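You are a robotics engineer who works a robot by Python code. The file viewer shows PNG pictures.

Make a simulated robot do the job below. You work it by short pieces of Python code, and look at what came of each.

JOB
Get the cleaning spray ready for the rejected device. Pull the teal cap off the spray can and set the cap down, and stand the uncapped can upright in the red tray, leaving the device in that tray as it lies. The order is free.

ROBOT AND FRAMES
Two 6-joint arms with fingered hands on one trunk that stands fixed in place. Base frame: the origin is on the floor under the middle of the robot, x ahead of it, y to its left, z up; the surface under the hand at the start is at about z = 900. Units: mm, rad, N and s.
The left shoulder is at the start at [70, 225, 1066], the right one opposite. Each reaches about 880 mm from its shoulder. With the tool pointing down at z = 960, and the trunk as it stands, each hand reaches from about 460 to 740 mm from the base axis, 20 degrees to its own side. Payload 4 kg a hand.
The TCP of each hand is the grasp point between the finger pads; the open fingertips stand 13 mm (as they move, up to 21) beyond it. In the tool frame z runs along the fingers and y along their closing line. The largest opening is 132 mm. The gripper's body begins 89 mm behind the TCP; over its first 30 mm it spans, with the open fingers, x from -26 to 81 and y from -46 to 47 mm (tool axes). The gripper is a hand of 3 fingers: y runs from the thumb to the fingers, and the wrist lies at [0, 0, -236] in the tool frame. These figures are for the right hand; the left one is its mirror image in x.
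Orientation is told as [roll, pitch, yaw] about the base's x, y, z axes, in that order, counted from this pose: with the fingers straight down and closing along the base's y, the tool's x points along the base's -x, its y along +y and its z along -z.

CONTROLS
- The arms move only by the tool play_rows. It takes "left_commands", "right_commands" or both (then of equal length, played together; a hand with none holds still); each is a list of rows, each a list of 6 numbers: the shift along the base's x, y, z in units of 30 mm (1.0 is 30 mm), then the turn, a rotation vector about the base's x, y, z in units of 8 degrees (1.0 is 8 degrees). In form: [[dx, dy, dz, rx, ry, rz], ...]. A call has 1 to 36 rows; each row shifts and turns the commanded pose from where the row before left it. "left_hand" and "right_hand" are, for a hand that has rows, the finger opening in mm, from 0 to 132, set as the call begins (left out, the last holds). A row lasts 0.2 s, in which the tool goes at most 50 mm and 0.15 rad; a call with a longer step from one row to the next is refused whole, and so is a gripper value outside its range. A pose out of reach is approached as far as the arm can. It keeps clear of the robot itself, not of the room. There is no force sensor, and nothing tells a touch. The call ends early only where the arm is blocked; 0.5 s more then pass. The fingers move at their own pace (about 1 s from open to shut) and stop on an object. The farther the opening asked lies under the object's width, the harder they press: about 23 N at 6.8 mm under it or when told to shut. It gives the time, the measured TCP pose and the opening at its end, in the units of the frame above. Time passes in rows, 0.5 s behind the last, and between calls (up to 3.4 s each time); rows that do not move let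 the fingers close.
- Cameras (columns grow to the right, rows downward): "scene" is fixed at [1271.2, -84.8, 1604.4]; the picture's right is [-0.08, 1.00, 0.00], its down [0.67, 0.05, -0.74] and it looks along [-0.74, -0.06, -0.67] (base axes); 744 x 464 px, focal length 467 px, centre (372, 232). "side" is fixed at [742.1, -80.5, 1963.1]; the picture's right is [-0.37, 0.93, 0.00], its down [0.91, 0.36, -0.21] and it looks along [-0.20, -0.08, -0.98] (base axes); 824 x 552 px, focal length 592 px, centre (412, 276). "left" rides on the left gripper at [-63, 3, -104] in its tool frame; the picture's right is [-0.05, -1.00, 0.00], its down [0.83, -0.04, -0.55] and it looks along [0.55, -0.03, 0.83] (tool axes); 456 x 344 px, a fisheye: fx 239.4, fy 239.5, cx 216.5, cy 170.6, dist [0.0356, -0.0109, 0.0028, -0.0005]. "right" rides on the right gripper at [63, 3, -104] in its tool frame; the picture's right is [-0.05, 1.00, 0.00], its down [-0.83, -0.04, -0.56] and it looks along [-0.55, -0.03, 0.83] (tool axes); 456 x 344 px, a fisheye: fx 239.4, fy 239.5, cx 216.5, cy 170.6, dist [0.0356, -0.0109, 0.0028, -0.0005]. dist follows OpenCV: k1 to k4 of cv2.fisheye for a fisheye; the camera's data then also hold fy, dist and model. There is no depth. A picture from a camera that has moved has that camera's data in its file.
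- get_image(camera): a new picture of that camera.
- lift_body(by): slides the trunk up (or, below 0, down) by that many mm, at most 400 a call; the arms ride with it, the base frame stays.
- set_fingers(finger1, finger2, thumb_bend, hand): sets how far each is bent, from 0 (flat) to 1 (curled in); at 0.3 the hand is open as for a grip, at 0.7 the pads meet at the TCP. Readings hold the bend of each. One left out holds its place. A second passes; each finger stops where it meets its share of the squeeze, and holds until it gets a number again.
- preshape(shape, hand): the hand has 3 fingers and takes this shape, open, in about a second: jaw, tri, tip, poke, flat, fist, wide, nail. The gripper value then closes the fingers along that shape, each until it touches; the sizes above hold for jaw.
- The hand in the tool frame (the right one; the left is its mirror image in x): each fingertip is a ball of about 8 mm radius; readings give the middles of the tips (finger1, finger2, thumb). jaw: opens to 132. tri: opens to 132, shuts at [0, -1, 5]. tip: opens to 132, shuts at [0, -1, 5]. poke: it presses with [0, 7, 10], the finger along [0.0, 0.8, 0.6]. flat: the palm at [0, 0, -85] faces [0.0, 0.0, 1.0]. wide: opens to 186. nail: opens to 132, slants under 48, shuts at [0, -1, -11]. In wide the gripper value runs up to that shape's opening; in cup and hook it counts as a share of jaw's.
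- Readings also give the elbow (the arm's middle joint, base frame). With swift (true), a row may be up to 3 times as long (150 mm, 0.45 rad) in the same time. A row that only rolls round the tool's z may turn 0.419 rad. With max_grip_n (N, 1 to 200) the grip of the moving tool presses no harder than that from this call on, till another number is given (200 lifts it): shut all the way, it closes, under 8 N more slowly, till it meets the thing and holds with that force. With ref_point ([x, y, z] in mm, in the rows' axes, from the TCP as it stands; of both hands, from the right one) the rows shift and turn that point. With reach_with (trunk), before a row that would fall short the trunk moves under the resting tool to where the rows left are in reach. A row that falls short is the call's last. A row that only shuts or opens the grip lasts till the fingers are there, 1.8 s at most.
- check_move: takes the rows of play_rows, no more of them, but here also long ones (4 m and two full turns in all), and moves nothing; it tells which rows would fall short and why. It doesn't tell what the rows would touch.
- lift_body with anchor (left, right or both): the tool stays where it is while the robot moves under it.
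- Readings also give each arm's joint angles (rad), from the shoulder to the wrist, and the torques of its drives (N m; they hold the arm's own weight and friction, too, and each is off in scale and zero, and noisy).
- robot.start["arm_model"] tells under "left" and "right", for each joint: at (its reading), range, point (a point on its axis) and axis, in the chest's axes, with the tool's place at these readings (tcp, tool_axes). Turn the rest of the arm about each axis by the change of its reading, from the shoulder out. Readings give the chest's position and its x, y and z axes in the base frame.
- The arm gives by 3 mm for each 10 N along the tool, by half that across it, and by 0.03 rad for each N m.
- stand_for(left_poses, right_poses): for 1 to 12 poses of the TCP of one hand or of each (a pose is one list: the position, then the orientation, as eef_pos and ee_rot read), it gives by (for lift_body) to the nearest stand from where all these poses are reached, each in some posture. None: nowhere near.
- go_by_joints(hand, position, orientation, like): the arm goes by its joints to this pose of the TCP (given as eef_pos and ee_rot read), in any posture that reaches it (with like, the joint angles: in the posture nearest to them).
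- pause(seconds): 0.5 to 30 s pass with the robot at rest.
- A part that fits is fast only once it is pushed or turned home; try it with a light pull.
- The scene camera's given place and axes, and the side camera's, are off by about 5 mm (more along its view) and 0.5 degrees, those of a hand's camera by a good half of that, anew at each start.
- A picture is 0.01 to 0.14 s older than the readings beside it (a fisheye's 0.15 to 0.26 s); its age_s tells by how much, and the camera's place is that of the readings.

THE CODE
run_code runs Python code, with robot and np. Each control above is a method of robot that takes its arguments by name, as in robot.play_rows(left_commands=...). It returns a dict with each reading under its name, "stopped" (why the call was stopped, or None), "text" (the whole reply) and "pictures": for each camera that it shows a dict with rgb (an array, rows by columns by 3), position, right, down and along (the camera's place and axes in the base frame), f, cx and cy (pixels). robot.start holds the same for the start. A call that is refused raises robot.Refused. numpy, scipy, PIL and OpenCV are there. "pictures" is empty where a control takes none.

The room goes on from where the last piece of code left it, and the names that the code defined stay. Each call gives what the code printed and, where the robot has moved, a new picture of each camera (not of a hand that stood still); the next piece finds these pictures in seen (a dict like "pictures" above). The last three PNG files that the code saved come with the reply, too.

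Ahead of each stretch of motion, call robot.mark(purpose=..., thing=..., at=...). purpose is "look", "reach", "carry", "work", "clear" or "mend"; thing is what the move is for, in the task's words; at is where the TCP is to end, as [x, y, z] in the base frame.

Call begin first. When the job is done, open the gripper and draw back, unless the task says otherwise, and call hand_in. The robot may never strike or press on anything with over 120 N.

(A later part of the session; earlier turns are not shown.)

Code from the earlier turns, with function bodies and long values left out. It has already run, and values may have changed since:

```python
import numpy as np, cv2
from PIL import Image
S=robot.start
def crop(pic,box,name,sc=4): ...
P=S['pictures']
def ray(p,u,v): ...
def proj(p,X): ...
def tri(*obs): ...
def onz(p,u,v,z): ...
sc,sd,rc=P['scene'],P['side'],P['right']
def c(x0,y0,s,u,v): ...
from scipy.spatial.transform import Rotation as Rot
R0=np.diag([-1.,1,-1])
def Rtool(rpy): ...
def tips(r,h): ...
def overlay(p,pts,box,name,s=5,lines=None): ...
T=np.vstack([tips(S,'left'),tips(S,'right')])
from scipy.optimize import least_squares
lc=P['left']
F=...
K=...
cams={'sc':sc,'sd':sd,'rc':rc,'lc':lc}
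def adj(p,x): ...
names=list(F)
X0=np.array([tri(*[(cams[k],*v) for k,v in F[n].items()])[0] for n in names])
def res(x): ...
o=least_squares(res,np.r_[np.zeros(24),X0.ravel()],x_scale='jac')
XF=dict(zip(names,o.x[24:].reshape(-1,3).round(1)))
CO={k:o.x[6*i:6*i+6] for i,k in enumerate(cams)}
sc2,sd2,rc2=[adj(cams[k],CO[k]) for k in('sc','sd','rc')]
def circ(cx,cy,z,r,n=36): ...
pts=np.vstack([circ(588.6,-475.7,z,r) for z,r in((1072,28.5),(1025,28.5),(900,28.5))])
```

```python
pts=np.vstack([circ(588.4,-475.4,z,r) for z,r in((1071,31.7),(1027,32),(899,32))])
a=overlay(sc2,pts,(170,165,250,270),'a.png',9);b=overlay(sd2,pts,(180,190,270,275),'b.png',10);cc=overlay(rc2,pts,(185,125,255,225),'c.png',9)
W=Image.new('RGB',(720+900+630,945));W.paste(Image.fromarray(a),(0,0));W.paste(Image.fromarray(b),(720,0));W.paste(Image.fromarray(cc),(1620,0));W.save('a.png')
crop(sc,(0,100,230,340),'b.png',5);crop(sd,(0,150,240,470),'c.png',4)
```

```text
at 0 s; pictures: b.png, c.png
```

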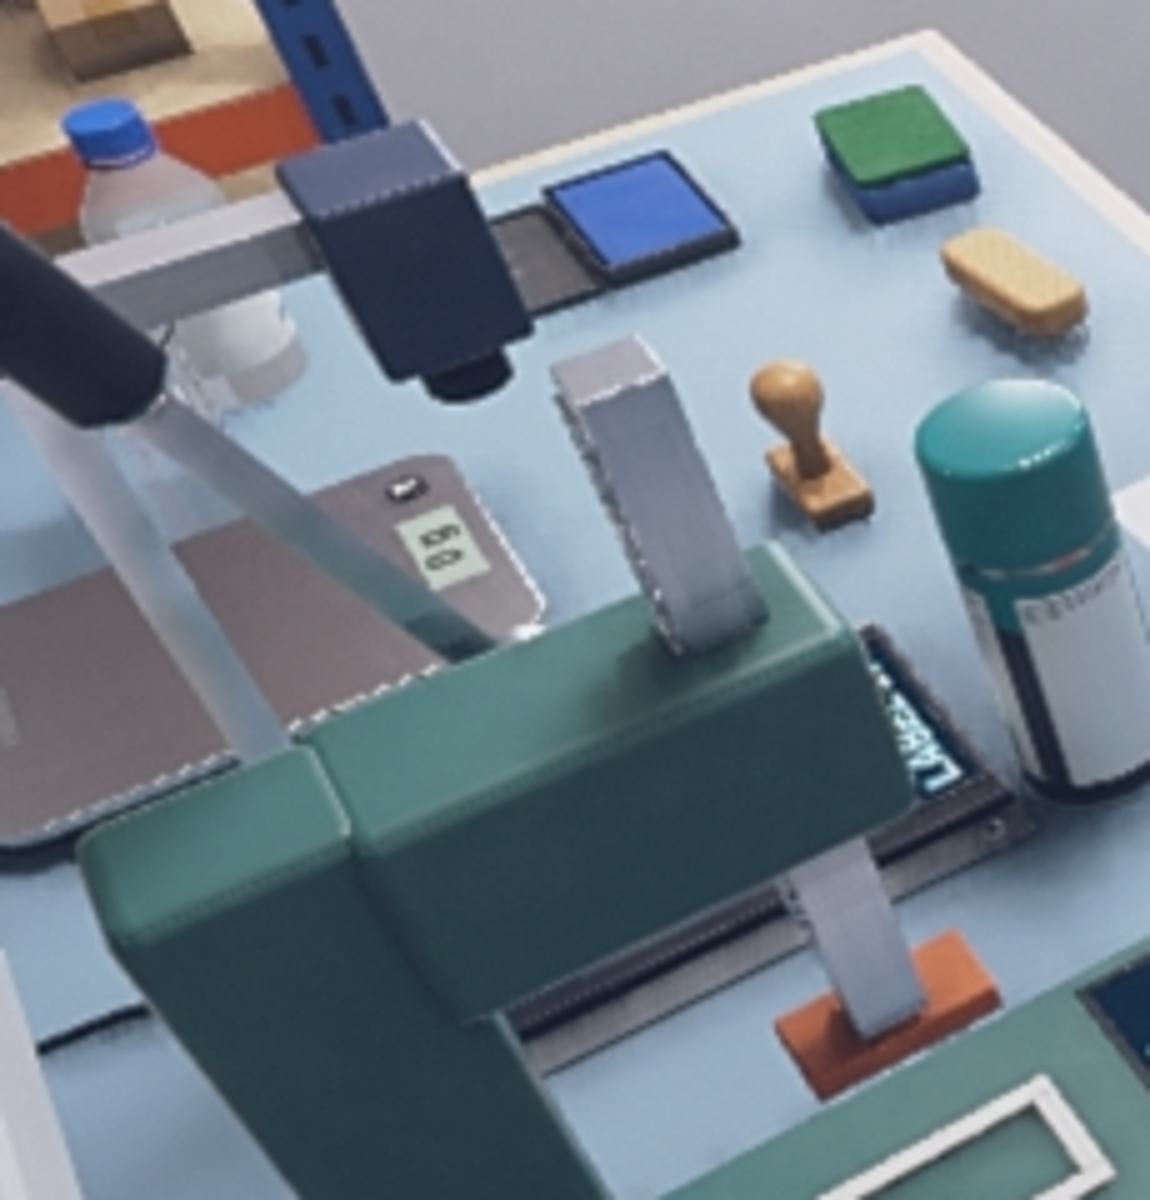

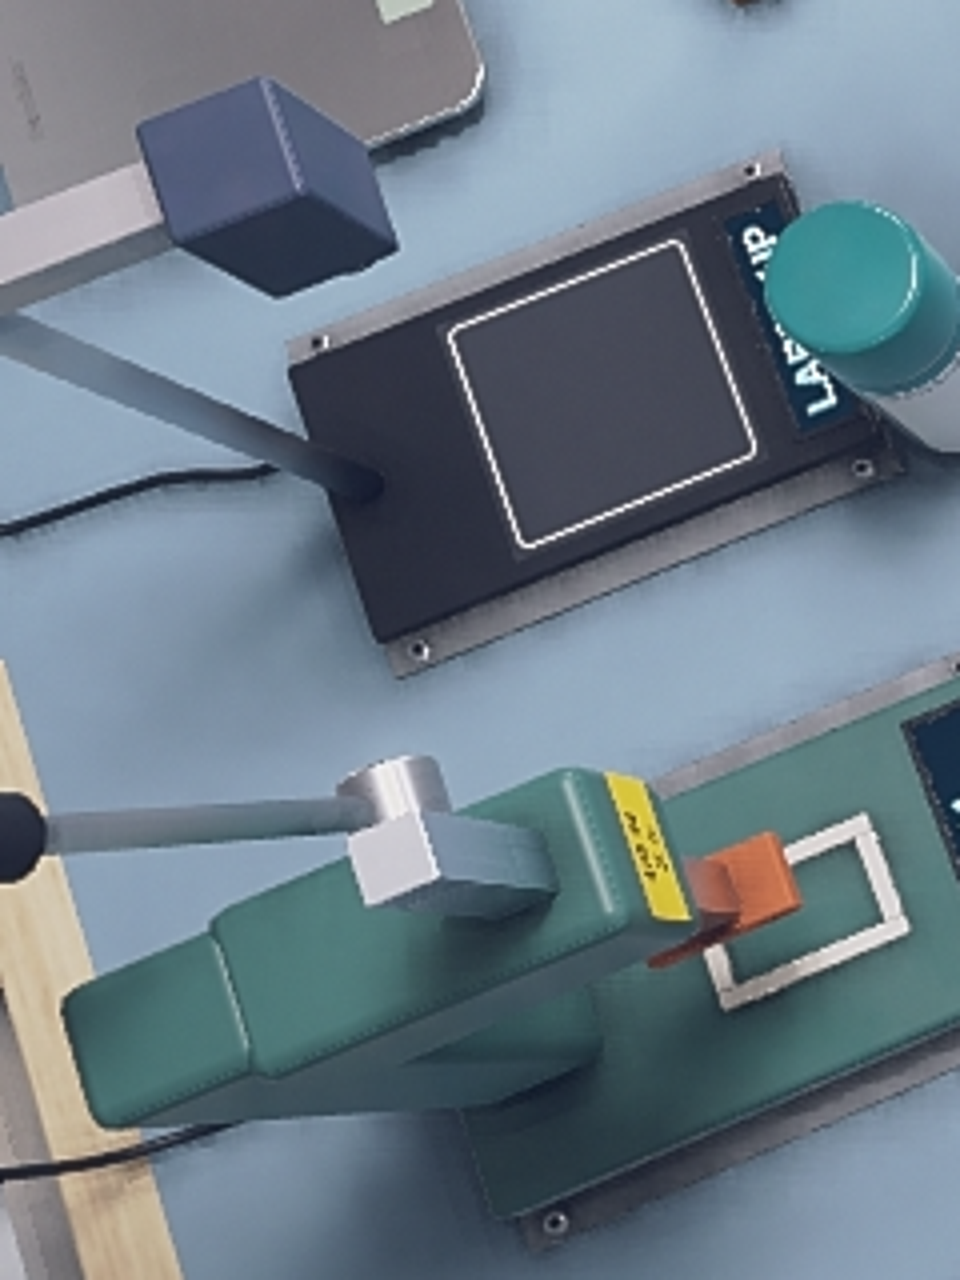

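View /workdir/runs/start0/a.png

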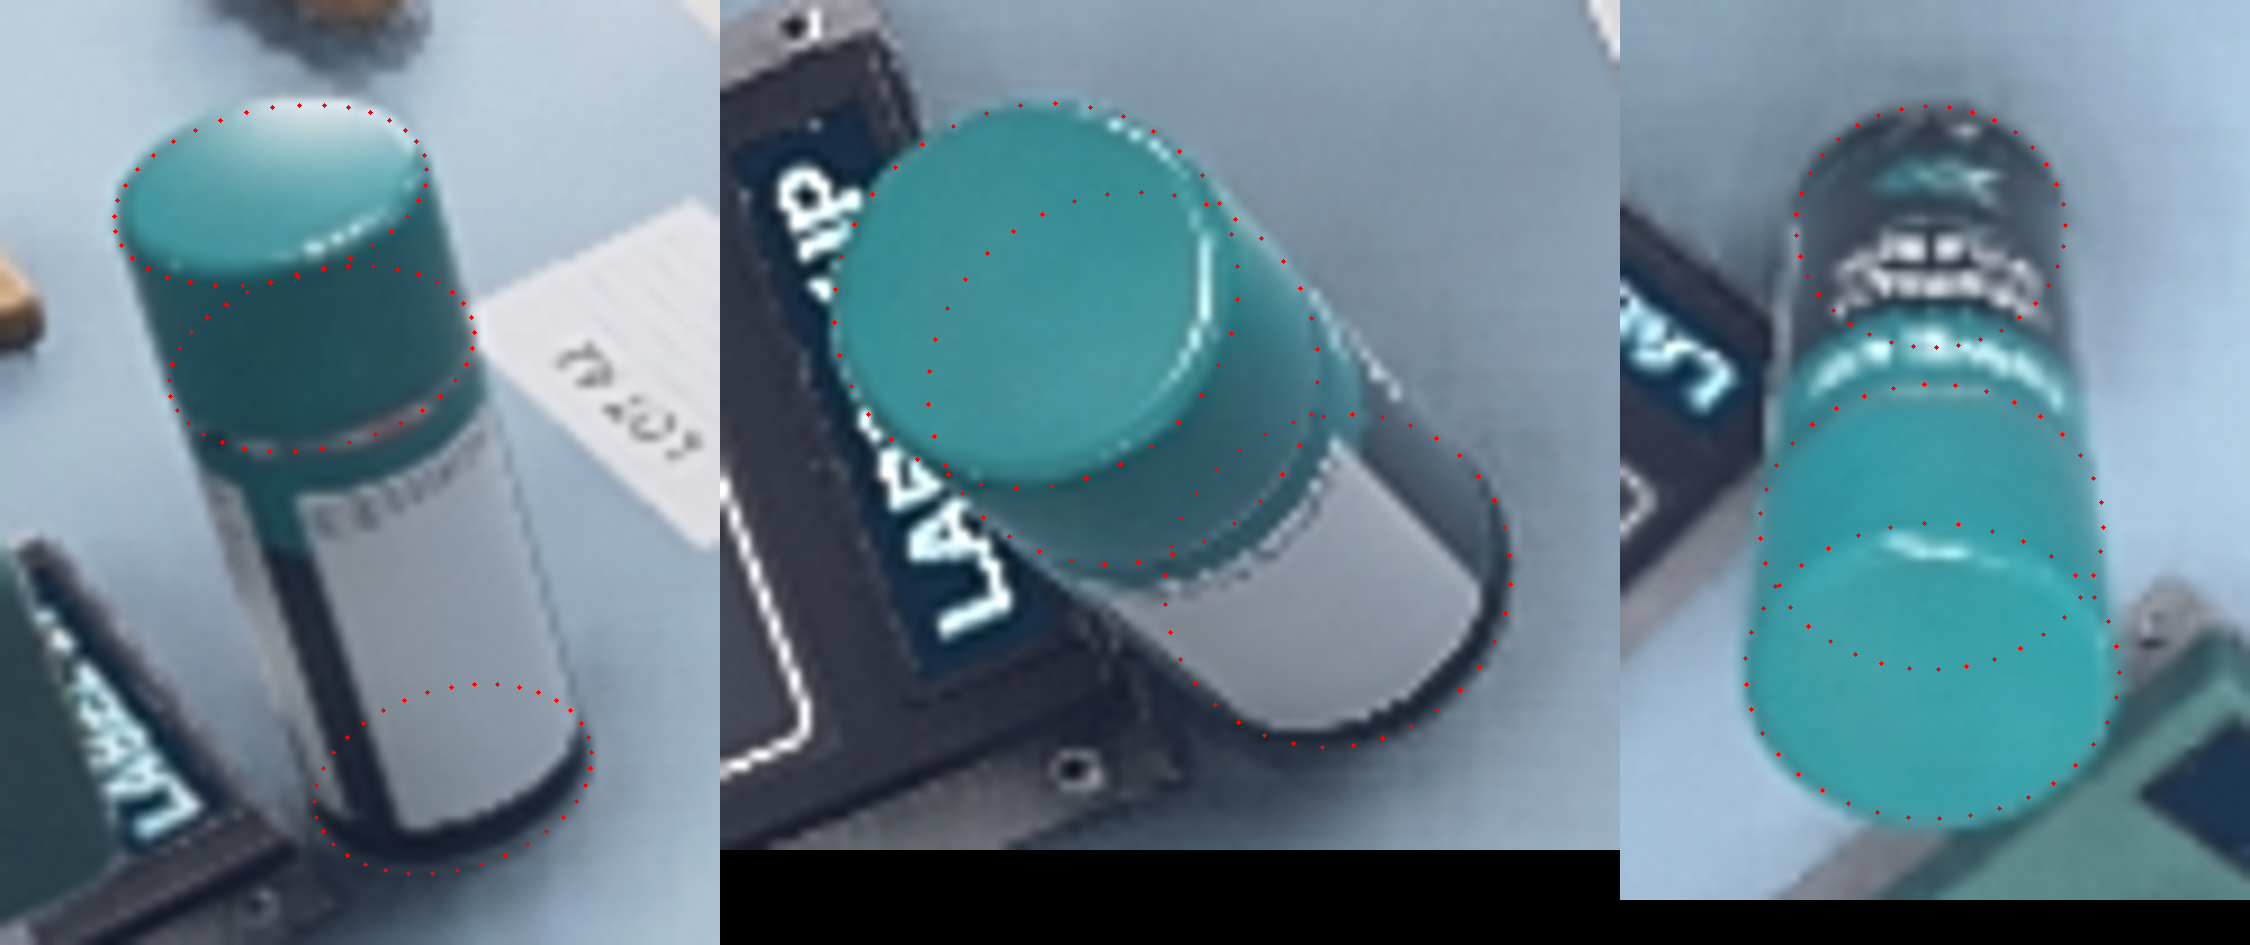

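```python
def t2(a,b): return tri((sc2,*c(0,100,5,*a)),(sd2,*c(0,150,4,*b)))
print('reader head',t2((420,120),(265,76)),t2((468,175),(302,195)),t2((532,330),(397,246)))
print('ram top',t2((665,372),(441,877)),t2((638,335),(416,813)))
print('press head',t2((840,630),(615,920)),t2((772,545),(568,772)))
print('edge',onz(sd2,300,95,899),onz(sd2,400,335,899),onz(sd2,498,540,899))
print('dev',[onz(sd2,*c(300,350,6,u,v),915) for u,v in((162,282),(284,280),(284,508),(162,506))])
print('dev',tri((sc2,*c(290,270,6,318,318)),(sd2,*c(300,350,6,284,280))))
```

```text
reader head (array([ 620.4, -624.8, 1213.3]), [0.2, 0.2]) (array([ 653. , -591.2, 1213.8]), [1.4, 1.4]) (array([ 650.8, -594.2, 1152.3]), [0.1, 0.1])
ram top (array([ 829.4, -416.9, 1271.5]), [0.1, 0.1]) (array([ 815.4, -431.2, 1272.1]), [0.6, 0.6])
press head (array([ 831.2, -397.3, 1191.3]), [0.2, 0.2]) (array([ 794.4, -434.3, 1187.6]), [0.6, 0.6])
edge [ 263.3 -499.6  899. ] [ 631.6 -140.6  899. ] [891.8 140.2 899. ]
dev [array([ 779.5, -218.6,  915. ]), array([ 766.1, -186. ,  915. ]), array([ 824.9, -161.3,  915. ]), array([ 837.1, -193.9,  915. ])]
dev (array([ 766. , -185.6,  918.8]), [0.0, 0.0])
at 0 s; pictures: none, as the robot has not moved
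```

```python
AM=S['arm_model']
Cp=np.array(S['chest position']);CR=np.array(S['chest axes']).T
Rc=Rot.from_rotvec([0,0.0195,0]).as_matrix()
Cp2=Rc@Cp+np.array([3,0,0]);CR2=Rc@CR
def fk(h,q,dz=0,full=False):
    m=AM[h];R=np.eye(3);t=np.zeros(3);pts=[]
    for i in range(7):
        p=np.array(m['point'][i]);a=np.array(m['axis'][i]);pts.append(R@p+t)
        if i==2: continue
        Ri=Rot.from_rotvec(a/np.linalg.norm(a)*(q[i]-m['at'][i])).as_matrix()
        t=t+R@(p-Ri@p);R=R@Ri
    W=lambda x:CR2@x+Cp2+np.array([0,0,dz])
    out=W(R@np.array(m['tcp'])+t),CR2@R@np.array(m['tool_axes']).T
    return (*out,[W(p) for p in pts]) if full else out
for h in('left','right'):
    p,R=fk(h,S[h+'_joint angles']);print(p,S[h+'_eef_pos'],Rot.from_matrix(R@R0.T).as_euler('xyz'))
idx=[0,1,3,4,5,6]
def ik(h,p,R,q0,dz=0):
    rg=np.array(AM[h]['range'])[idx]
    def f(x):
        q=np.zeros(7);q[idx]=x;pp,RR=fk(h,q,dz)
        return np.r_[pp-p,200*Rot.from_matrix(RR@R.T).as_rotvec()]
    o=least_squares(f,np.clip(np.array(q0)[idx],rg[:,0]+1e-4,rg[:,1]-1e-4),bounds=(rg[:,0],rg[:,1]),max_nfev=60)
    q=np.zeros(7);q[idx]=o.x;return q,np.linalg.norm(o.fun)
def Rdir(az,down,roll=0):
    # tool z at azimuth az, 'down' degrees below level; roll 0: tool x downward/back
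    return Rot.from_euler('z',az,degrees=True).as_matrix()@Rot.from_euler('y',-(90-down),degrees=True).as_matrix()@R0@Rot.from_euler('z',roll,degrees=True).as_matrix()
def rpy(R): return Rot.from_matrix(R@R0.T).as_euler('xyz')
qL=np.array(S['left_joint angles']);qR=np.array(S['right_joint angles'])
print('green',[onz(sd2,u,v,924) for u,v in((462,511),(383,545))],[onz(sc2,u,v,924) for u,v in((492,386),(426,447),(575,463))])
for az in(-40,-20,0):
  for dn in(10,30):
    for ro in (0,180):
        q,e=ik('right',np.array([588,-475,975]),Rdir(az,dn,ro),qR if ro==0 else np.r_[qR[:6],1.3]);print(az,dn,ro,q,round(e,1),fk('right',q,0,True)[2][3].round())
```

```text
[ 549.817  224.55  1138.222] [548.4, 224.8, 1137.9] [0.    0.002 0.   ]
[ 424.804 -470.644 1249.028] [422.4, -470.3, 1249.2] [-0.001  0.053  0.004]
green [array([867.9,  64.4, 924. ]), array([964.2, -37.7, 924. ])] [array([870.4,  66.6, 924. ]), array([974.8, -36.5, 924. ]), array([978.3, 169.9, 924. ])]
-40 10 0 [ 2.645  0.721  0.     2.231 -2.796 -1.341  0.9  ] 0.0 [ 239. -438. 1261.]
-40 10 180 [ 2.967  1.41   0.     2.224 -2.862 -1.183  3.002] 81.8 [ 133. -544. 1110.]
-40 30 0 [ 2.852  0.736  0.     2.144 -2.332 -0.969  0.521] 0.0 [ 195. -442. 1283.]
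-40 30 180 [ 2.967  0.861  0.     1.973 -1.913 -0.809  3.002] 58.2 [ 163. -470. 1265.]
-20 10 0 [ 2.967  1.276  0.     2.228 -2.862 -1.046  0.195] 34.6 [ 141. -534. 1151.]
-20 10 180 [ 2.967  1.407  0.     2.163 -2.862 -0.947  3.002] 61.7 [ 133. -544. 1110.]
-20 30 0 [ 2.967  1.08   0.     2.141 -2.483 -0.875  0.097] 23.4 [ 152. -510. 1208.]
-20 30 180 [ 2.967  1.043  0.     2.04  -2.26  -0.747  3.002] 34.9 [ 154. -504. 1218.]
0 10 0 [ 2.967  1.37   0.     2.066 -2.862 -0.639 -0.034] 71.0 [ 135. -542. 1122.]
0 10 180 [ 2.967  1.421  0.     2.027 -2.862 -0.566  3.002] 72.4 [ 132. -544. 1106.]
0 30 0 [ 2.967  1.146  0.     1.953 -2.17  -0.515 -0.483] 57.3 [ 148. -519. 1189.]
0 30 180 [ 2.967  1.146  0.     1.953 -2.17  -0.515  2.659] 57.3 [ 148. -519. 1189.]
at 0 s; pictures: none, as the robot has not moved
```

```python
def wrap(a): return (a+np.pi)%(2*np.pi)-np.pi
def ikall(h,p,R,dz):
    sols=[]
    for q5,q6 in((0,-1),(0,1),(1.5,-1),(-1.5,-1),(1.5,1),(-1.5,1)):
      for q7 in(-1.5,1.5):
        q,e=ik(h,p,R,np.array([2.3,0.2,0,1.3,q5,q6,q7]),dz)
        if e<.5 and not any(np.abs(q-s).max()<.05 for s in sols): sols.append(q)
        if len(sols)==2: return sols
    return sols
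# quick wrist-centre test
def wrist_ik(h,w,dz):
    rg=np.array(AM[h]['range'])[[0,1,3]]
    def f(x): return fk(h,[x[0],x[1],0,x[2],0,0,0],dz,True)[2][5]-w
    o=least_squares(f,[2.2,.1,1.2],bounds=(rg[:,0],rg[:,1]),max_nfev=30);return o.x,np.linalg.norm(o.fun)
for name,p in (('capA',[640,-230,925]),('capB',[690,-150,925]),('capC',[850,5,925]),('tray',[760,-100,975])):
  for dz in(0,100,200):
    s=''
    for dn in(15,30,45,60):
        ok=[]
        for az in range(-90,1,10):
            w=np.array(p)-236*Rdir(az,dn)[:,2];x,e=wrist_ik('left',w,dz)
            if e<.5: ok.append(az)
        s+=f' dn{dn}:{ok[:1]+ok[-1:]}'
    print(name,dz,s)
```

```text
capA 0  dn15:[] dn30:[] dn45:[] dn60:[]
capA 100  dn15:[] dn30:[] dn45:[] dn60:[]
capA 200  dn15:[] dn30:[-90, -90] dn45:[] dn60:[]
capB 0  dn15:[-90, -70] dn30:[-90, -80] dn45:[-90, -80] dn60:[]
capB 100  dn15:[-90, -70] dn30:[-90, -70] dn45:[-90, -80] dn60:[]
capB 200  dn15:[-80, -60] dn30:[-80, -70] dn45:[-80, -80] dn60:[]
capC 0  dn15:[-50, -10] dn30:[-50, -10] dn45:[-40, 0] dn60:[]
capC 100  dn15:[-50, -10] dn30:[-50, -10] dn45:[-40, 0] dn60:[]
capC 200  dn15:[-30, 0] dn30:[-30, 0] dn45:[] dn60:[]
tray 0  dn15:[-80, -50] dn30:[-70, -50] dn45:[-70, -50] dn60:[]
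tray 100  dn15:[-70, -50] dn30:[-70, -50] dn45:[-70, -50] dn60:[-50, -50]
tray 200  dn15:[-70, -40] dn30:[-70, -50] dn45:[-60, -50] dn60:[-50, -50]
at 0 s; pictures: none, as the robot has not moved
```

```python
from scipy.spatial.transform import Slerp
def follow(h,q,poses,n=10,show=True):
    p0,Ra=fk(h,q);worst=0;Q=[]
    for p1,Rb in poses:
        sl=Slerp([0,1],Rot.from_matrix([Ra,Rb]));mx=0
        for t in np.linspace(0,1,n+1)[1:]:
            q2,e=ik(h,p0+(np.array(p1)-p0)*t,sl(t).as_matrix(),q);worst=max(worst,e);mx=max(mx,np.abs(q2-q).max());q=q2
        if show:print('  ',np.round(p1),q.round(2),'err',round(worst,1),'step',round(mx,2))
        p0,Ra=np.array(p1,float),Rb;Q.append(q)
    return Q
for dn,az in((70,0),(70,-10)):
    print('right',dn,az)
    follow('right',qR,[([575,-470,1130],Rdir(-20,dn)),([584,-474,1061],Rdir(-20,dn)),([686,-140,1110],Rdir(az,dn)),([686,-140,1175],Rdir(az,dn)),([615,-290,933],Rdir(az,dn))])
for dn,az in((15,-60),(15,-70),(20,-65)):
    print('left',dn,az);R=Rdir(az,dn)
    H=np.array([690,-140,1020])
    follow('left',qL,[(H-90*R[:,2],R),(H,R),([766,-107,1010],R),([766,-107,972],R),(np.array([766,-107,1000])-100*R[:,2],R)])
```

```text
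right 70 0
   [ 575 -470 1130] [ 2.93  0.53  0.    1.32 -0.59 -1.22 -1.33] err 5.3 step 0.09
   [ 584 -474 1061] [ 2.89  0.6   0.    1.45 -0.7  -1.07 -1.25] err 5.3 step 0.02
   [ 686 -140 1110] [ 2.6  -0.17  0.    1.05  0.11 -1.18 -1.48] err 5.3 step 0.1
   [ 686 -140 1175] [ 2.55 -0.15  0.    0.76  0.09 -1.41 -1.46] err 5.3 step 0.04
   [ 615 -290  933] [ 2.68  0.22  0.    1.76 -0.28 -0.55 -1.49] err 5.3 step 0.2
right 70 -10
   [ 575 -470 1130] [ 2.93  0.53  0.    1.32 -0.59 -1.22 -1.33] err 5.3 step 0.09
   [ 584 -474 1061] [ 2.89  0.6   0.    1.45 -0.7  -1.07 -1.25] err 5.3 step 0.02
   [ 686 -140 1110] [ 2.59 -0.2   0.    1.03  0.06 -1.2  -1.27] err 5.3 step 0.11
   [ 686 -140 1175] [ 2.53 -0.17  0.    0.73  0.04 -1.44 -1.27] err 5.3 step 0.04
   [ 615 -290  933] [ 2.67  0.17  0.    1.76 -0.34 -0.56 -1.25] err 5.3 step 0.21
left 15 -60
   [ 647.  -65. 1043.] [ 2.59 -0.32  0.    1.78  2.06 -1.08 -0.74] err 0.0 step 0.35
   [ 690 -140 1020] [ 2.38 -0.4   0.    1.44  2.05 -0.99 -0.62] err 13.0 step 0.04
   [ 766 -107 1010] [ 2.17 -0.28  0.    1.12  1.86 -0.87 -0.5 ] err 13.0 step 0.04
   [ 766 -107  972] [ 2.1  -0.28  0.    1.11  1.91 -0.88 -0.58] err 13.0 step 0.01
   [ 718.  -23. 1026.] [ 2.37 -0.13  0.    1.48  1.84 -0.99 -0.67] err 13.0 step 0.05
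left 15 -70
   [ 660.  -58. 1043.] [ 2.46 -0.19  0.    1.57  1.78 -1.14 -0.66] err 0.0 step 0.32
   [ 690 -140 1020] [ 2.32 -0.36  0.    1.33  1.9  -1.06 -0.57] err 0.0 step 0.03
   [ 766 -107 1010] [ 2.04 -0.21  0.    0.87  1.62 -1.01 -0.34] err 0.0 step 0.06
   [ 766 -107  972] [ 1.97 -0.21  0.    0.86  1.65 -1.01 -0.41] err 0.0 step 0.01
   [ 733.  -16. 1026.] [ 2.22 -0.06  0.    1.2   1.58 -1.12 -0.51] err 0.0 step 0.05
left 20 -65
   [ 654.  -63. 1051.] [ 2.56 -0.27  0.    1.64  1.81 -1.04 -0.58] err 0.0 step 0.3
   [ 690 -140 1020] [ 2.39 -0.4   0.    1.38  1.89 -0.96 -0.49] err 2.3 step 0.04
   [ 766 -107 1010] [ 2.13 -0.25  0.    0.97  1.6  -0.9  -0.3 ] err 2.3 step 0.05
   [ 766 -107  972] [ 2.07 -0.25  0.    0.98  1.65 -0.89 -0.38] err 2.3 step 0.01
   [ 726.  -22. 1034.] [ 2.34 -0.1   0.    1.31  1.58 -1.   -0.46] err 2.3 step 0.05
at 0 s; pictures: none, as the robot has not moved
```

```python
from scipy.interpolate import CubicSpline, PchipInterpolator
def pose(r,h): return np.array(r[h+'_eef_pos'],float),Rtool(r[h+'_ee_rot'])
def path(start,wps,n=None,v=32,w=0.12,ramp=0.25):
    """smooth rows through waypoints (p,R)"""
    ps=np.array([start[0]]+[np.array(p,float) for p,_ in wps]);Rs=[start[1]]+[R for _,R in wps]
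    rv=np.array([Rot.from_matrix(R@Rs[0].T).as_rotvec() for R in Rs])
    d=[max(np.linalg.norm(ps[i+1]-ps[i])/v,Rot.from_matrix(Rs[i+1]@Rs[i].T).magnitude()/w,1e-3) for i in range(len(wps))]
    s=np.r_[0,np.cumsum(d)]
    if n is None:n=max(2,int(np.ceil(s[-1]/(1-ramp))))
    t=(np.arange(n)+.5)/n;vel=np.minimum(1,np.minimum(t,1-t)/ramp);u=np.r_[0,np.cumsum(vel)];u=u/u[-1]*s[-1]
    f=PchipInterpolator(s,np.c_[ps,rv]);X=f(u);rows=[]
    for a,b in zip(X[:-1],X[1:]):
        dr=(Rot.from_rotvec(b[3:])*Rot.from_rotvec(a[3:]).inv()).as_rotvec()
        rows.append([float(x) for x in np.r_[(b[:3]-a[:3])/30,np.degrees(dr)/8]])
    return rows
def show(r,hs=('left','right')):
    print('t',r['time_s'],'stopped',r['stopped'])
    for h in hs: print(h,r[h+'_eef_pos'],r[h+'_ee_rot'],'w',r[h+'_width'],'tips',r[h+'_fingertips'],'\n   q',r[h+'_joint angles'],'tq',r[h+'_joint torques'])
RR=Rdir(-20,70);zR=RR[:,2]
CAN=np.array([588.4,-475.4])
G=np.r_[CAN,1049]-12.5*zR;PRE=G-55*zR
print(G,PRE,rpy(RR))
rows1=path(pose(S,'right'),[([505,-466,1170],Rdir(-8,80)),(PRE,RR)])
print(len(rows1),np.round(rows1,2))
print(robot.check_move(right_commands=rows1)['text'])
def leg(a,b): return [float(x) for x in np.r_[(np.array(b)-np.array(a))/30,0,0,0]]
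HR=np.array([696,-124,1111.]);wp=[PRE,G,G+[0,0,50],HR,HR+[0,0,65],[620,-290,1000],[620,-290,933]]
print(robot.check_move(right_commands=rows1+[leg(a,b) for a,b in zip(wp[:-1],wp[1:])])['text'])
RL=Rdir(-70,12);zL=RL[:,2];HL=np.array([700,-125,1022.])
rowsL=path(pose(S,'left'),[(HL-90*zL,RL)]);wp=[HL-90*zL,HL,[766,-107,1015],[766,-107,974],np.array([766,-107,1000])-100*zL]
print(len(rowsL),robot.check_move(left_commands=rowsL+[leg(a,b) for a,b in zip(wp[:-1],wp[1:])])['text'])
```

```text
[ 584.383 -473.938 1060.746] [ 566.706 -467.504 1112.429] [ 0.    -0.349 -0.349]
9 [[ 0.16  0.01 -0.15 -0.   -0.09 -0.03]
 [ 0.47  0.04 -0.45 -0.01 -0.27 -0.11]
 [ 0.7   0.05 -0.68 -0.02 -0.41 -0.24]
 [ 0.71  0.03 -0.68 -0.03 -0.41 -0.3 ]
 [ 0.71  0.01 -0.67 -0.03 -0.42 -0.34]
 [ 0.71 -0.   -0.67 -0.07 -0.42 -0.42]
 [ 0.72 -0.02 -0.67 -0.11 -0.42 -0.54]
 [ 0.48 -0.02 -0.44 -0.09 -0.28 -0.4 ]
 [ 0.16 -0.01 -0.15 -0.03 -0.1  -0.14]]
every row is in reach
right fingertips at the last pose, as now bent (base frame): [[581.0, -394.0, 1104.0], [602.0, -402.0, 1112.0], [540.0, -538.0, 1109.0]]
right hand would fall short: row 13 (row 13: the arm is stretched; short by 20.0 mm and 0.0 rad; another posture of the arm reaches the last pose; with reach_with the robot looks for a place from which the rows are in reach)
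right fingertips at the last pose, as now bent (base frame): [[635.0, -217.0, 925.0], [656.0, -225.0, 933.0], [594.0, -361.0, 930.0]]
20 every row is in reach
left fingertips at the last pose, as now bent (base frame): [[801.0, 4.0, 1032.0], [800.0, 8.0, 1009.0], [660.0, -44.0, 1020.0]]
at 0 s; pictures: scene, side
```

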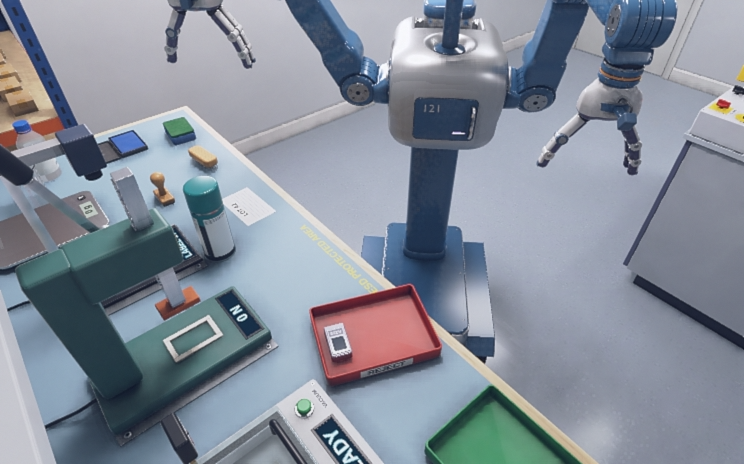

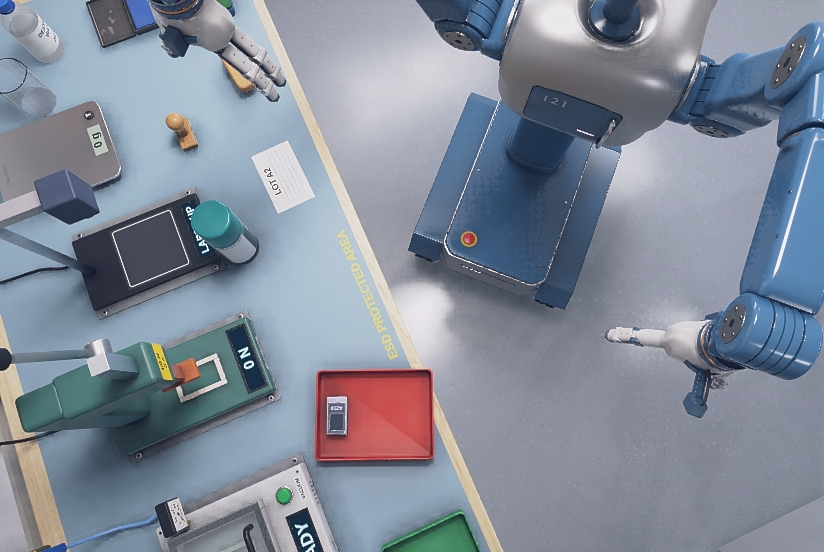

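```python
for dn,az2,H in((65,-20,[690,-125]),(62,-20,[690,-125]),(62,-5,[690,-125]),(62,-5,[700,-125]),(60,-10,[700,-125])):
    Ra=Rdir(-20,dn);Rb=Rdir(az2,dn);G=np.r_[CAN,1049]-12.5*Ra[:,2];PRE=G-55*Ra[:,2]
    r1=path(pose(S,'right'),[([505,-466,1170],Rdir(-8,77)),(PRE,Ra)])
    HR=np.r_[H,1049+45]-12.5*Rb[:,2]
    l=leg(G+[0,0,45],HR);l[5]=(az2+20)/8
    rows=r1+[leg(PRE,G),leg(G,G+[0,0,45]),l,leg(HR,HR+[0,0,70]),leg(HR,HR+[0,0,20]),leg(HR+[0,0,90],[620,-290,1000]),leg([0,0,67],[0,0,0])]
    print(dn,az2,H,len(r1),robot.check_move(right_commands=rows)['text'].split('\n')[0])
for H in([690,-125],[690,-135],[700,-135]):
    HL=np.r_[H,1017.];rowsL=path(pose(S,'left'),[(HL-90*zL,RL)]);wp=[HL-90*zL,HL,HL+10*zL,[766,-107,1015],[766,-107,970],np.array([766,-107,1000])-100*zL]
    print(H,robot.check_move(left_commands=rowsL+[leg(a,b) for a,b in zip(wp[:-1],wp[1:])])['text'].split('\n')[0])
```

```text
65 -20 [690, -125] 9 right hand would fall short: row 5, 6, 7 (row 5: joint 1 at its end (1 is at the shoulder); short by 19.0 mm and 0.052 rad; another posture of the arm reaches the last pose; with reach_with the robot looks for a place from which the rows are in reach)
62 -20 [690, -125] 9 right hand would fall short: row 5, 6, 7, 8, 9 (row 5: joint 1 at its end (1 is at the shoulder); short by 17.0 mm and 0.052 rad; another posture of the arm reaches the last pose; with reach_with the robot looks for a place from which the rows are in reach)
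62 -5 [690, -125] 9 right hand would fall short: row 5, 6, 7, 8, 9 (row 5: joint 1 at its end (1 is at the shoulder); short by 17.0 mm and 0.052 rad; another posture of the arm reaches the last pose; with reach_with the robot looks for a place from which the rows are in reach)
62 -5 [700, -125] 9 right hand would fall short: row 5, 6, 7, 8, 9 (row 5: joint 1 at its end (1 is at the shoulder); short by 17.0 mm and 0.052 rad; another posture of the arm reaches the last pose; with reach_with the robot looks for a place from which the rows are in reach)
60 -10 [700, -125] 9 right hand would fall short: row 5, 6, 7, 8, 9, 10 (row 5: joint 1 at its end (1 is at the shoulder); short by 17.0 mm and 0.07 rad; another posture of the arm reaches the last pose; with reach_with the robot looks for a place from which the rows are in reach)
[690, -125] left hand would fall short: row 22 (row 22: the arm would meet the robot's body; short by 12.0 mm and 0.0 rad; another posture of the arm reaches the last pose; with reach_with the robot looks for a place from which the rows are in reach)
[690, -135] left hand would fall short: row 21, 22 (row 21: the arm would meet the robot's body; short by 19.0 mm and 0.0 rad; another posture of the arm reaches the last pose; with reach_with the robot looks for a place from which the rows are in reach)
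[700, -135] left hand would fall short: row 22 (row 22: the arm would meet the robot's body; short by 12.0 mm and 0.0 rad; another posture of the arm reaches the last pose; with reach_with the robot looks for a place from which the rows are in reach)
at 0 s; pictures: scene, side
```

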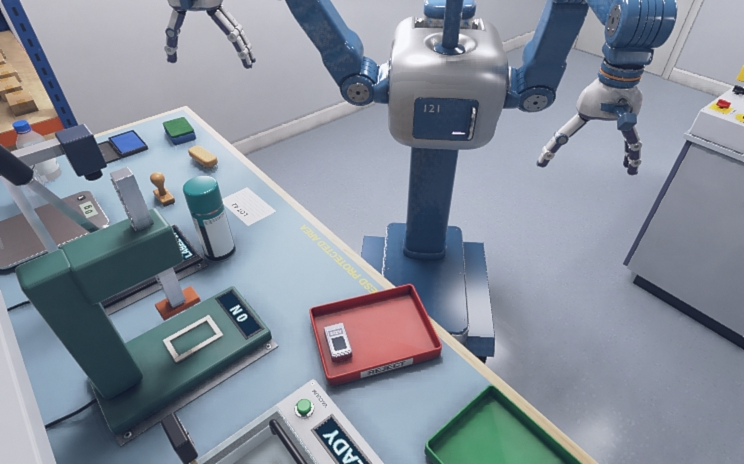

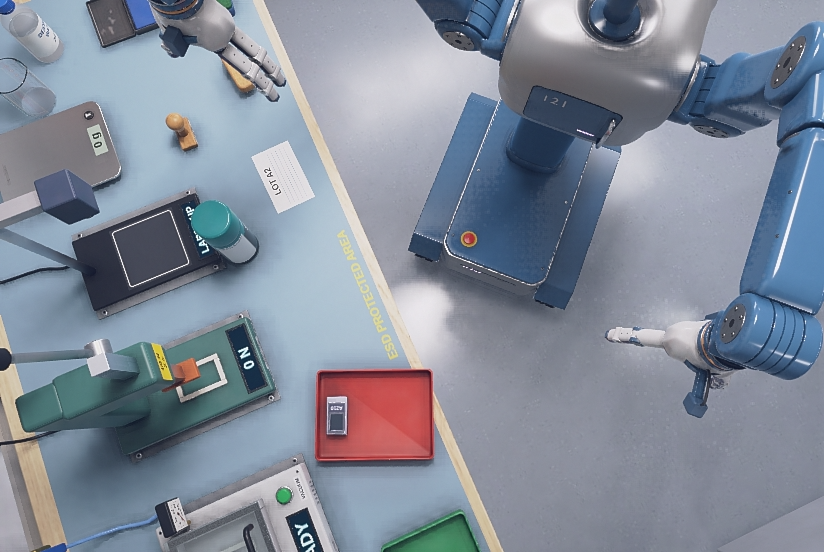

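```python
for dn,az2,H in((65,-5,[708,-115]),(64,0,[708,-115]),(63,0,[712,-112])):
    Ra=Rdir(-20,dn);Rb=Rdir(az2,dn);G=np.r_[CAN,1049]-12.5*Ra[:,2];PRE=G+[-14,5,50]
    r1=path(pose(S,'right'),[([515,-466,1175],Rdir(-8,82)),(PRE,Ra)])
    HR=np.r_[H,1049+42]-12.5*Rb[:,2]
    l=leg(G+[0,0,42],HR);l[5]=(az2+20)/8
    rows=r1+[leg(PRE,G),leg(G,G+[0,0,42]),l,leg(HR,HR+[0,0,58]),leg(HR,HR+[0,0,12]),leg(HR+[0,0,70],[620,-290,1000]),leg([0,0,67],[0,0,0])]
    print(dn,az2,H,len(r1),robot.check_move(right_commands=rows)['text'].split('\n')[0])
for az in(-70,-75):
  RL=Rdir(az,12);zL=RL[:,2]
  for H in([708,-115],[712,-112]):
    HL=np.r_[H,1014.];rowsL=path(pose(S,'left'),[(HL-90*zL,RL)]);wp=[HL-90*zL,HL,HL+10*zL,[766,-107,1015],[766,-107,970],np.array([766,-107,1000])-100*zL]
    print(az,H,len(rowsL),robot.check_move(left_commands=rowsL+[leg(a,b) for a,b in zip(wp[:-1],wp[1:])])['text'].split('\n')[0])
```

```text
65 -5 [708, -115] 9 every row is in reach
64 0 [708, -115] 10 every row is in reach
63 0 [712, -112] 10 every row is in reach
-70 [708, -115] 20 every row is in reach
-70 [712, -112] 20 every row is in reach
-75 [708, -115] 21 every row is in reach
-75 [712, -112] 21 every row is in reach
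at 0 s; pictures: scene, side
```

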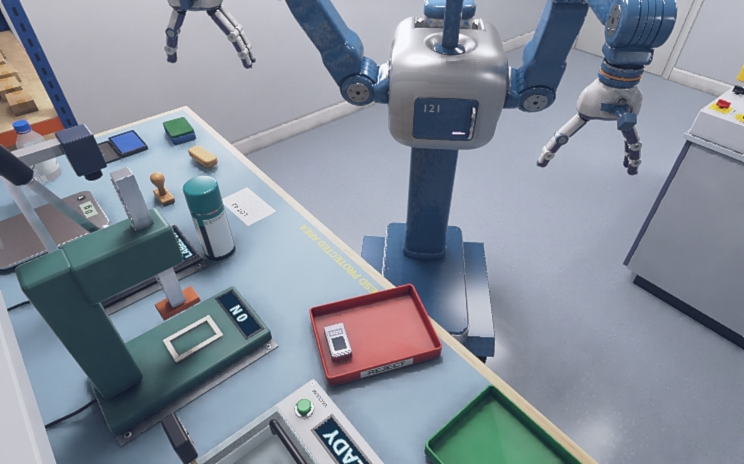

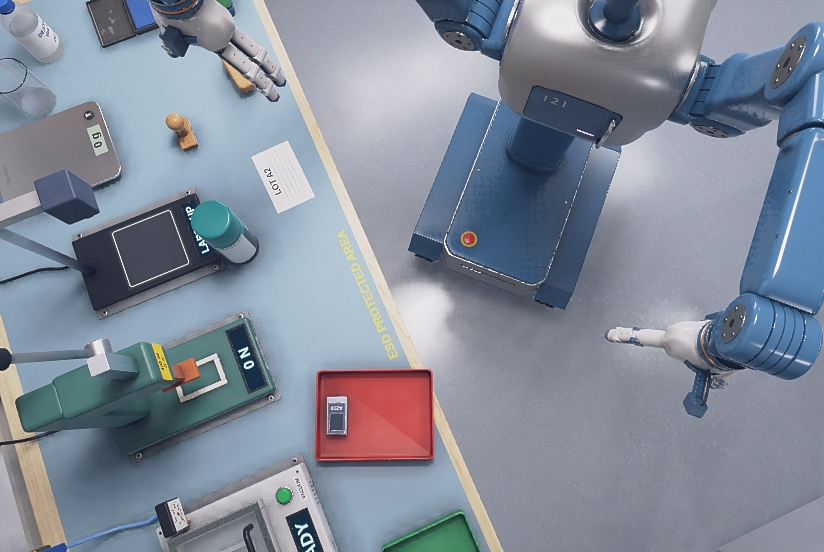

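```python
Ra=Rdir(-20,64);G=np.r_[CAN,1049]-12.5*Ra[:,2];PRE=G+[-14,5,50]
r1=path(pose(S,'right'),[([515,-466,1175],Rdir(-8,82)),(PRE,Ra)])
robot.mark(purpose='reach',thing='teal cap',at=[float(x) for x in G])
r=robot.play_rows(right_commands=r1,right_hand=100)
show(r);print(PRE,rpy(Ra));print(r['pictures'].keys())
```

```text
t 3.3 stopped None
left [547.8, 223.7, 1136.8] [-0.001, 0.005, 0.002] w 132.0 tips [[-11.9, 73.4, 5.1], [12.4, 73.3, 4.7], [0.4, -74.2, 4.3]] 
   q [2.808, 0.0, 0.0, 1.262, 0.0, -1.531, 1.571] tq [8.9, 0.42, -1.16, -5.22, 0.05, 0.13, -0.12]
right [568.7, -468.3, 1105.7] [-0.014, -0.415, -0.344] w 97.4 tips [[11.3, 56.9, 5.3], [-12.5, 57.3, 5.6], [-0.5, -59.0, 3.8]] 
   q [3.002, 0.583, 0.0, 1.496, -0.73, -1.086, -1.22] tq [52.7, -9.39, -0.55, -6.0, -0.11, 0.21, -0.08]
[ 569.251 -468.526 1110.235] [-0.    -0.454 -0.349]
dict_keys([])
at 3 s; pictures: scene, right, side
```

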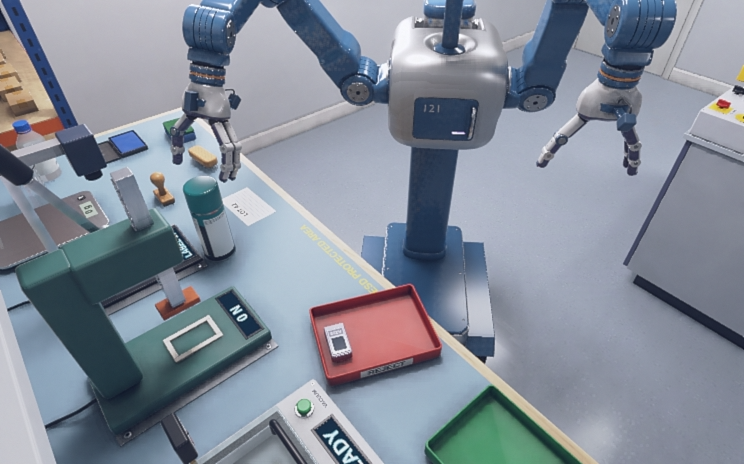

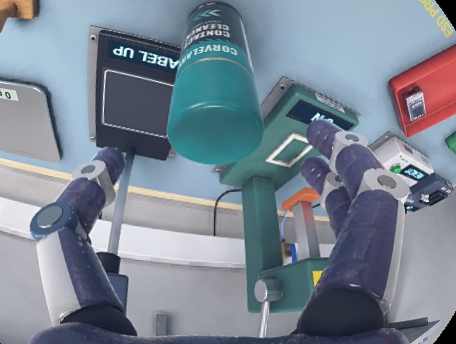

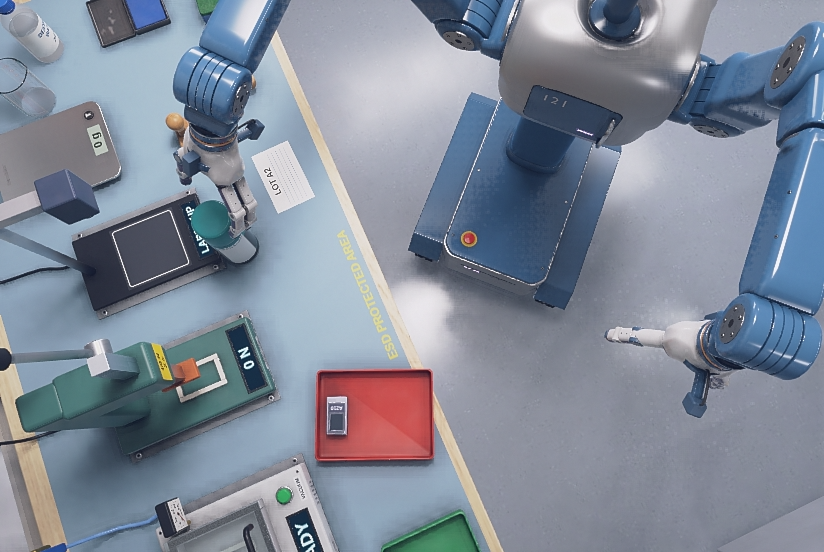

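```python
print(robot.check_move(right_commands=[[0,0,0,0,0,0]])['text']);print(tips(r,'right'))
print(r['chest position'],r['chest axes'],r['right_elbow'],fk('right',r['right_joint angles'])[0],rpy(fk('right',r['right_joint angles'])[1]))
p=robot.get_image(camera='right')['pictures']['right'];print({k:v for k,v in p.items() if k!='rgb'})
pts=np.vstack([circ(588.4,-475.4,z,rr) for z,rr in((1071,31.5),(1027,31.5),(899,31.5))]+[tips(r,'right')])
overlay(p,pts,(80,0,360,200),'a.png',4)
pr1=p
```

```text
every row is in reach
right fingertips at the last pose, as now bent (base frame): [[579.0, -412.0, 1101.0], [599.0, -419.0, 1111.0], [549.0, -524.0, 1107.0]]
[[ 580.442 -412.15  1095.565]
 [ 601.195 -419.164 1104.882]
 [ 550.345 -524.447 1103.18 ]]
[20.2, -0.5, 1065.5] [[0.9998, 0.0, -0.0191], [0.0, 1.0, 0.0002], [0.0191, -0.0002, 0.9998]] [138.5, -403.3, 1328.7] [ 571.409 -468.007 1103.719] [-0.015 -0.414 -0.344]
{'position': array([ 476.4, -430.9, 1174.8]), 'right': array([0.387, 0.922, 0.007]), 'down': array([ 0.493, -0.213,  0.844]), 'along': array([ 0.779, -0.323, -0.537]), 'f': 239.4, 'cx': 216.5, 'cy': 170.6, 'fy': 239.5, 'dist': array([ 0.036, -0.011,  0.003, -0.001]), 'model': 'fisheye', 'age_s': 0.224}
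at 3 s; pictures: scene, side, a.png
```

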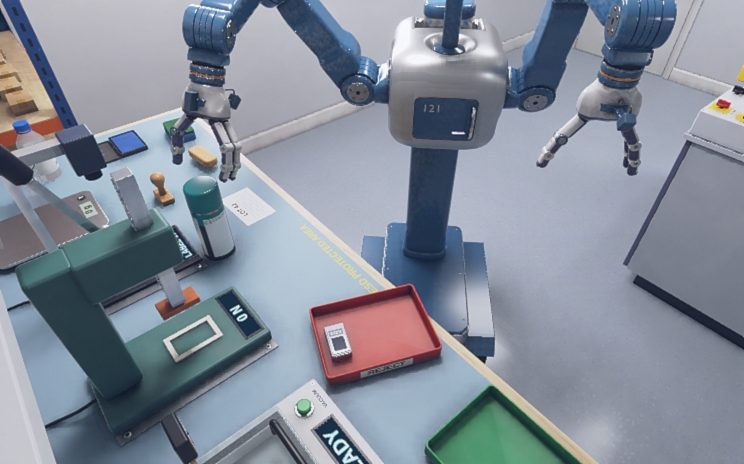

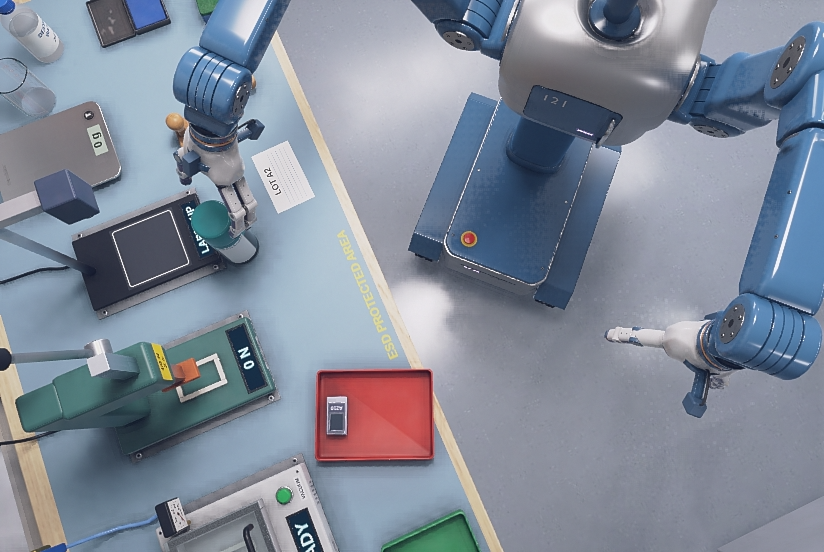

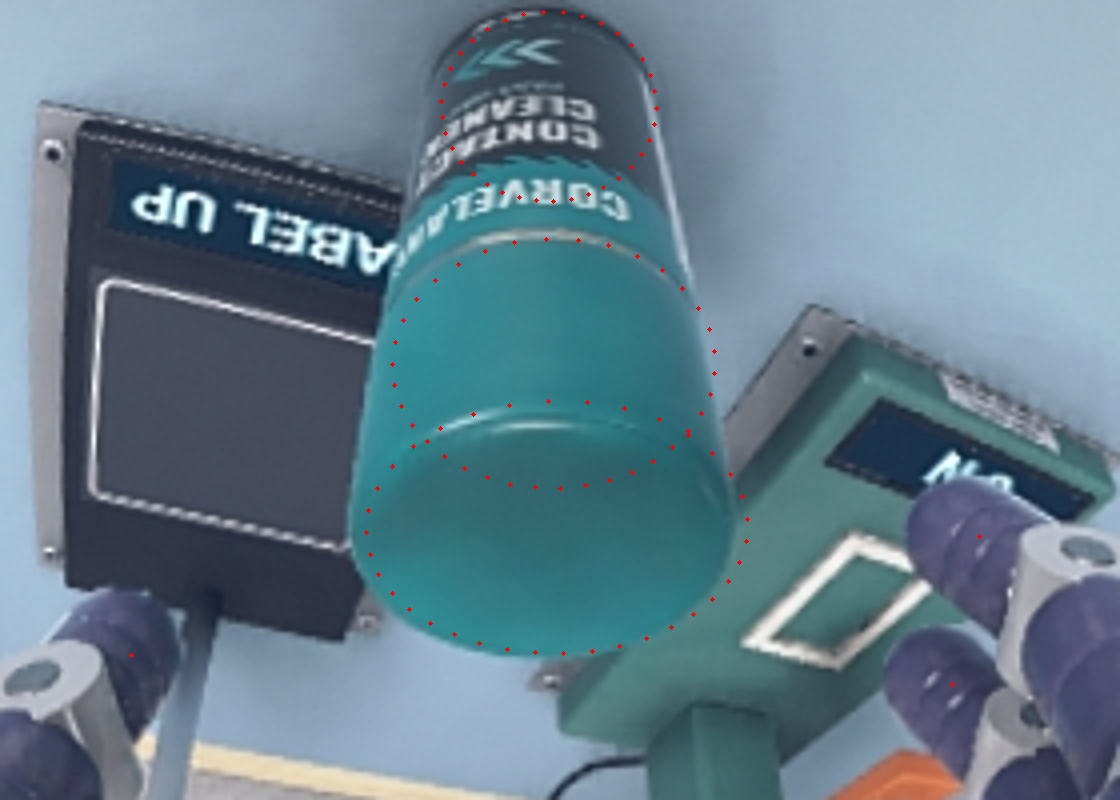

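```python
cmdR=(PRE+[-2,0.3,0.3],Ra)
G=np.array([588.0,-476.3,1049])-5*Ra[:,2]
rows=path(cmdR,[(G,Ra)],n=4)
robot.mark(purpose='reach',thing='teal cap',at=[float(x) for x in G])
r=robot.play_rows(right_commands=rows);cmdR=(G,Ra)
show(r,['right']);print(G,tips(r,'right'))
err=np.array(r['right_eef_pos'])-G
if np.linalg.norm(err)<3.5 and r['stopped'] is None:
    r=robot.play_rows(right_commands=[[0,0,0,0,0,0]],right_hand=0)
    show(r,['right']);print(tips(r,'right'))
```

```text
t 5.4 stopped None
right [588.2, -478.4, 1052.3] [0.002, -0.451, -0.347] w 97.4 tips [[11.3, 56.9, 5.3], [-12.5, 57.3, 5.6], [-0.5, -59.0, 3.8]] 
   q [2.941, 0.654, 0.0, 1.555, -0.831, -0.944, -1.161] tq [6.91, -9.79, -0.54, -6.14, -0.2, 0.44, 0.12]
[ 585.94  -475.55  1053.494] [[ 600.116 -422.192 1042.707]
 [ 620.518 -429.144 1052.811]
 [ 570.167 -534.61  1048.992]]
at 5 s; pictures: scene, right, side
```

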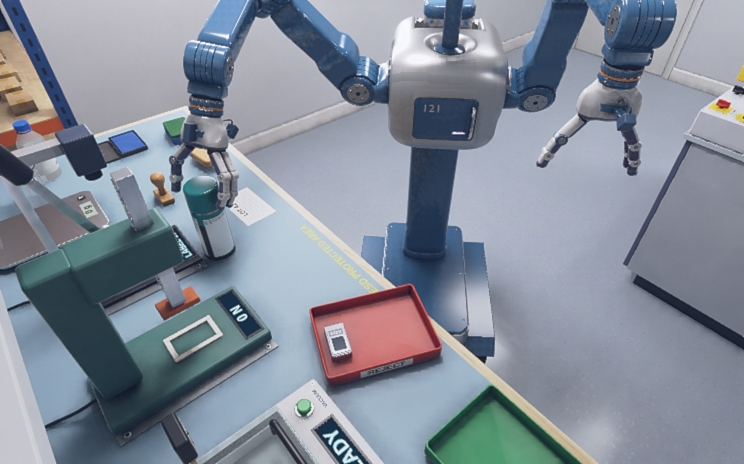

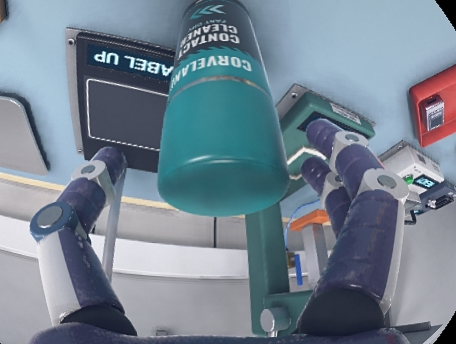

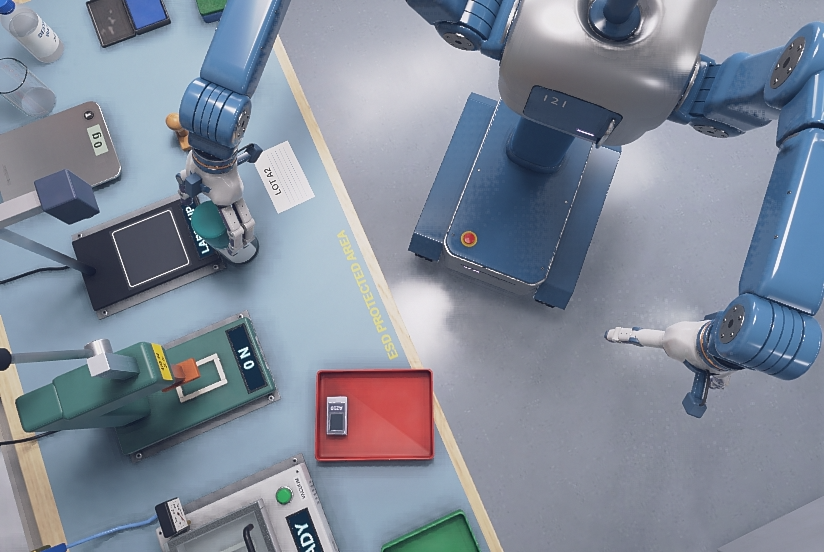

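```python
g=robot.get_image(camera='right');p=g['pictures']['right'];print(g.get('right_eef_pos'),p['position'])
pts=np.vstack([circ(588.0,-476.3,z,rr) for z,rr in((1071,31.5),(1027,31.5),(899,31.5))]+[tips(r,'right')])
overlay(p,pts,(80,0,360,240),'a.png',4);pr2=p
print(robot.check_move(right_commands=[[0,0,0,0,0,0]])['text'])
```

```text
None [ 492.7 -440.6 1119.4]
every row is in reach
right fingertips at the last pose, as now bent (base frame): [[597.0, -419.0, 1044.0], [618.0, -426.0, 1054.0], [567.0, -532.0, 1050.0]]
at 5 s; pictures: scene, side, a.png
```

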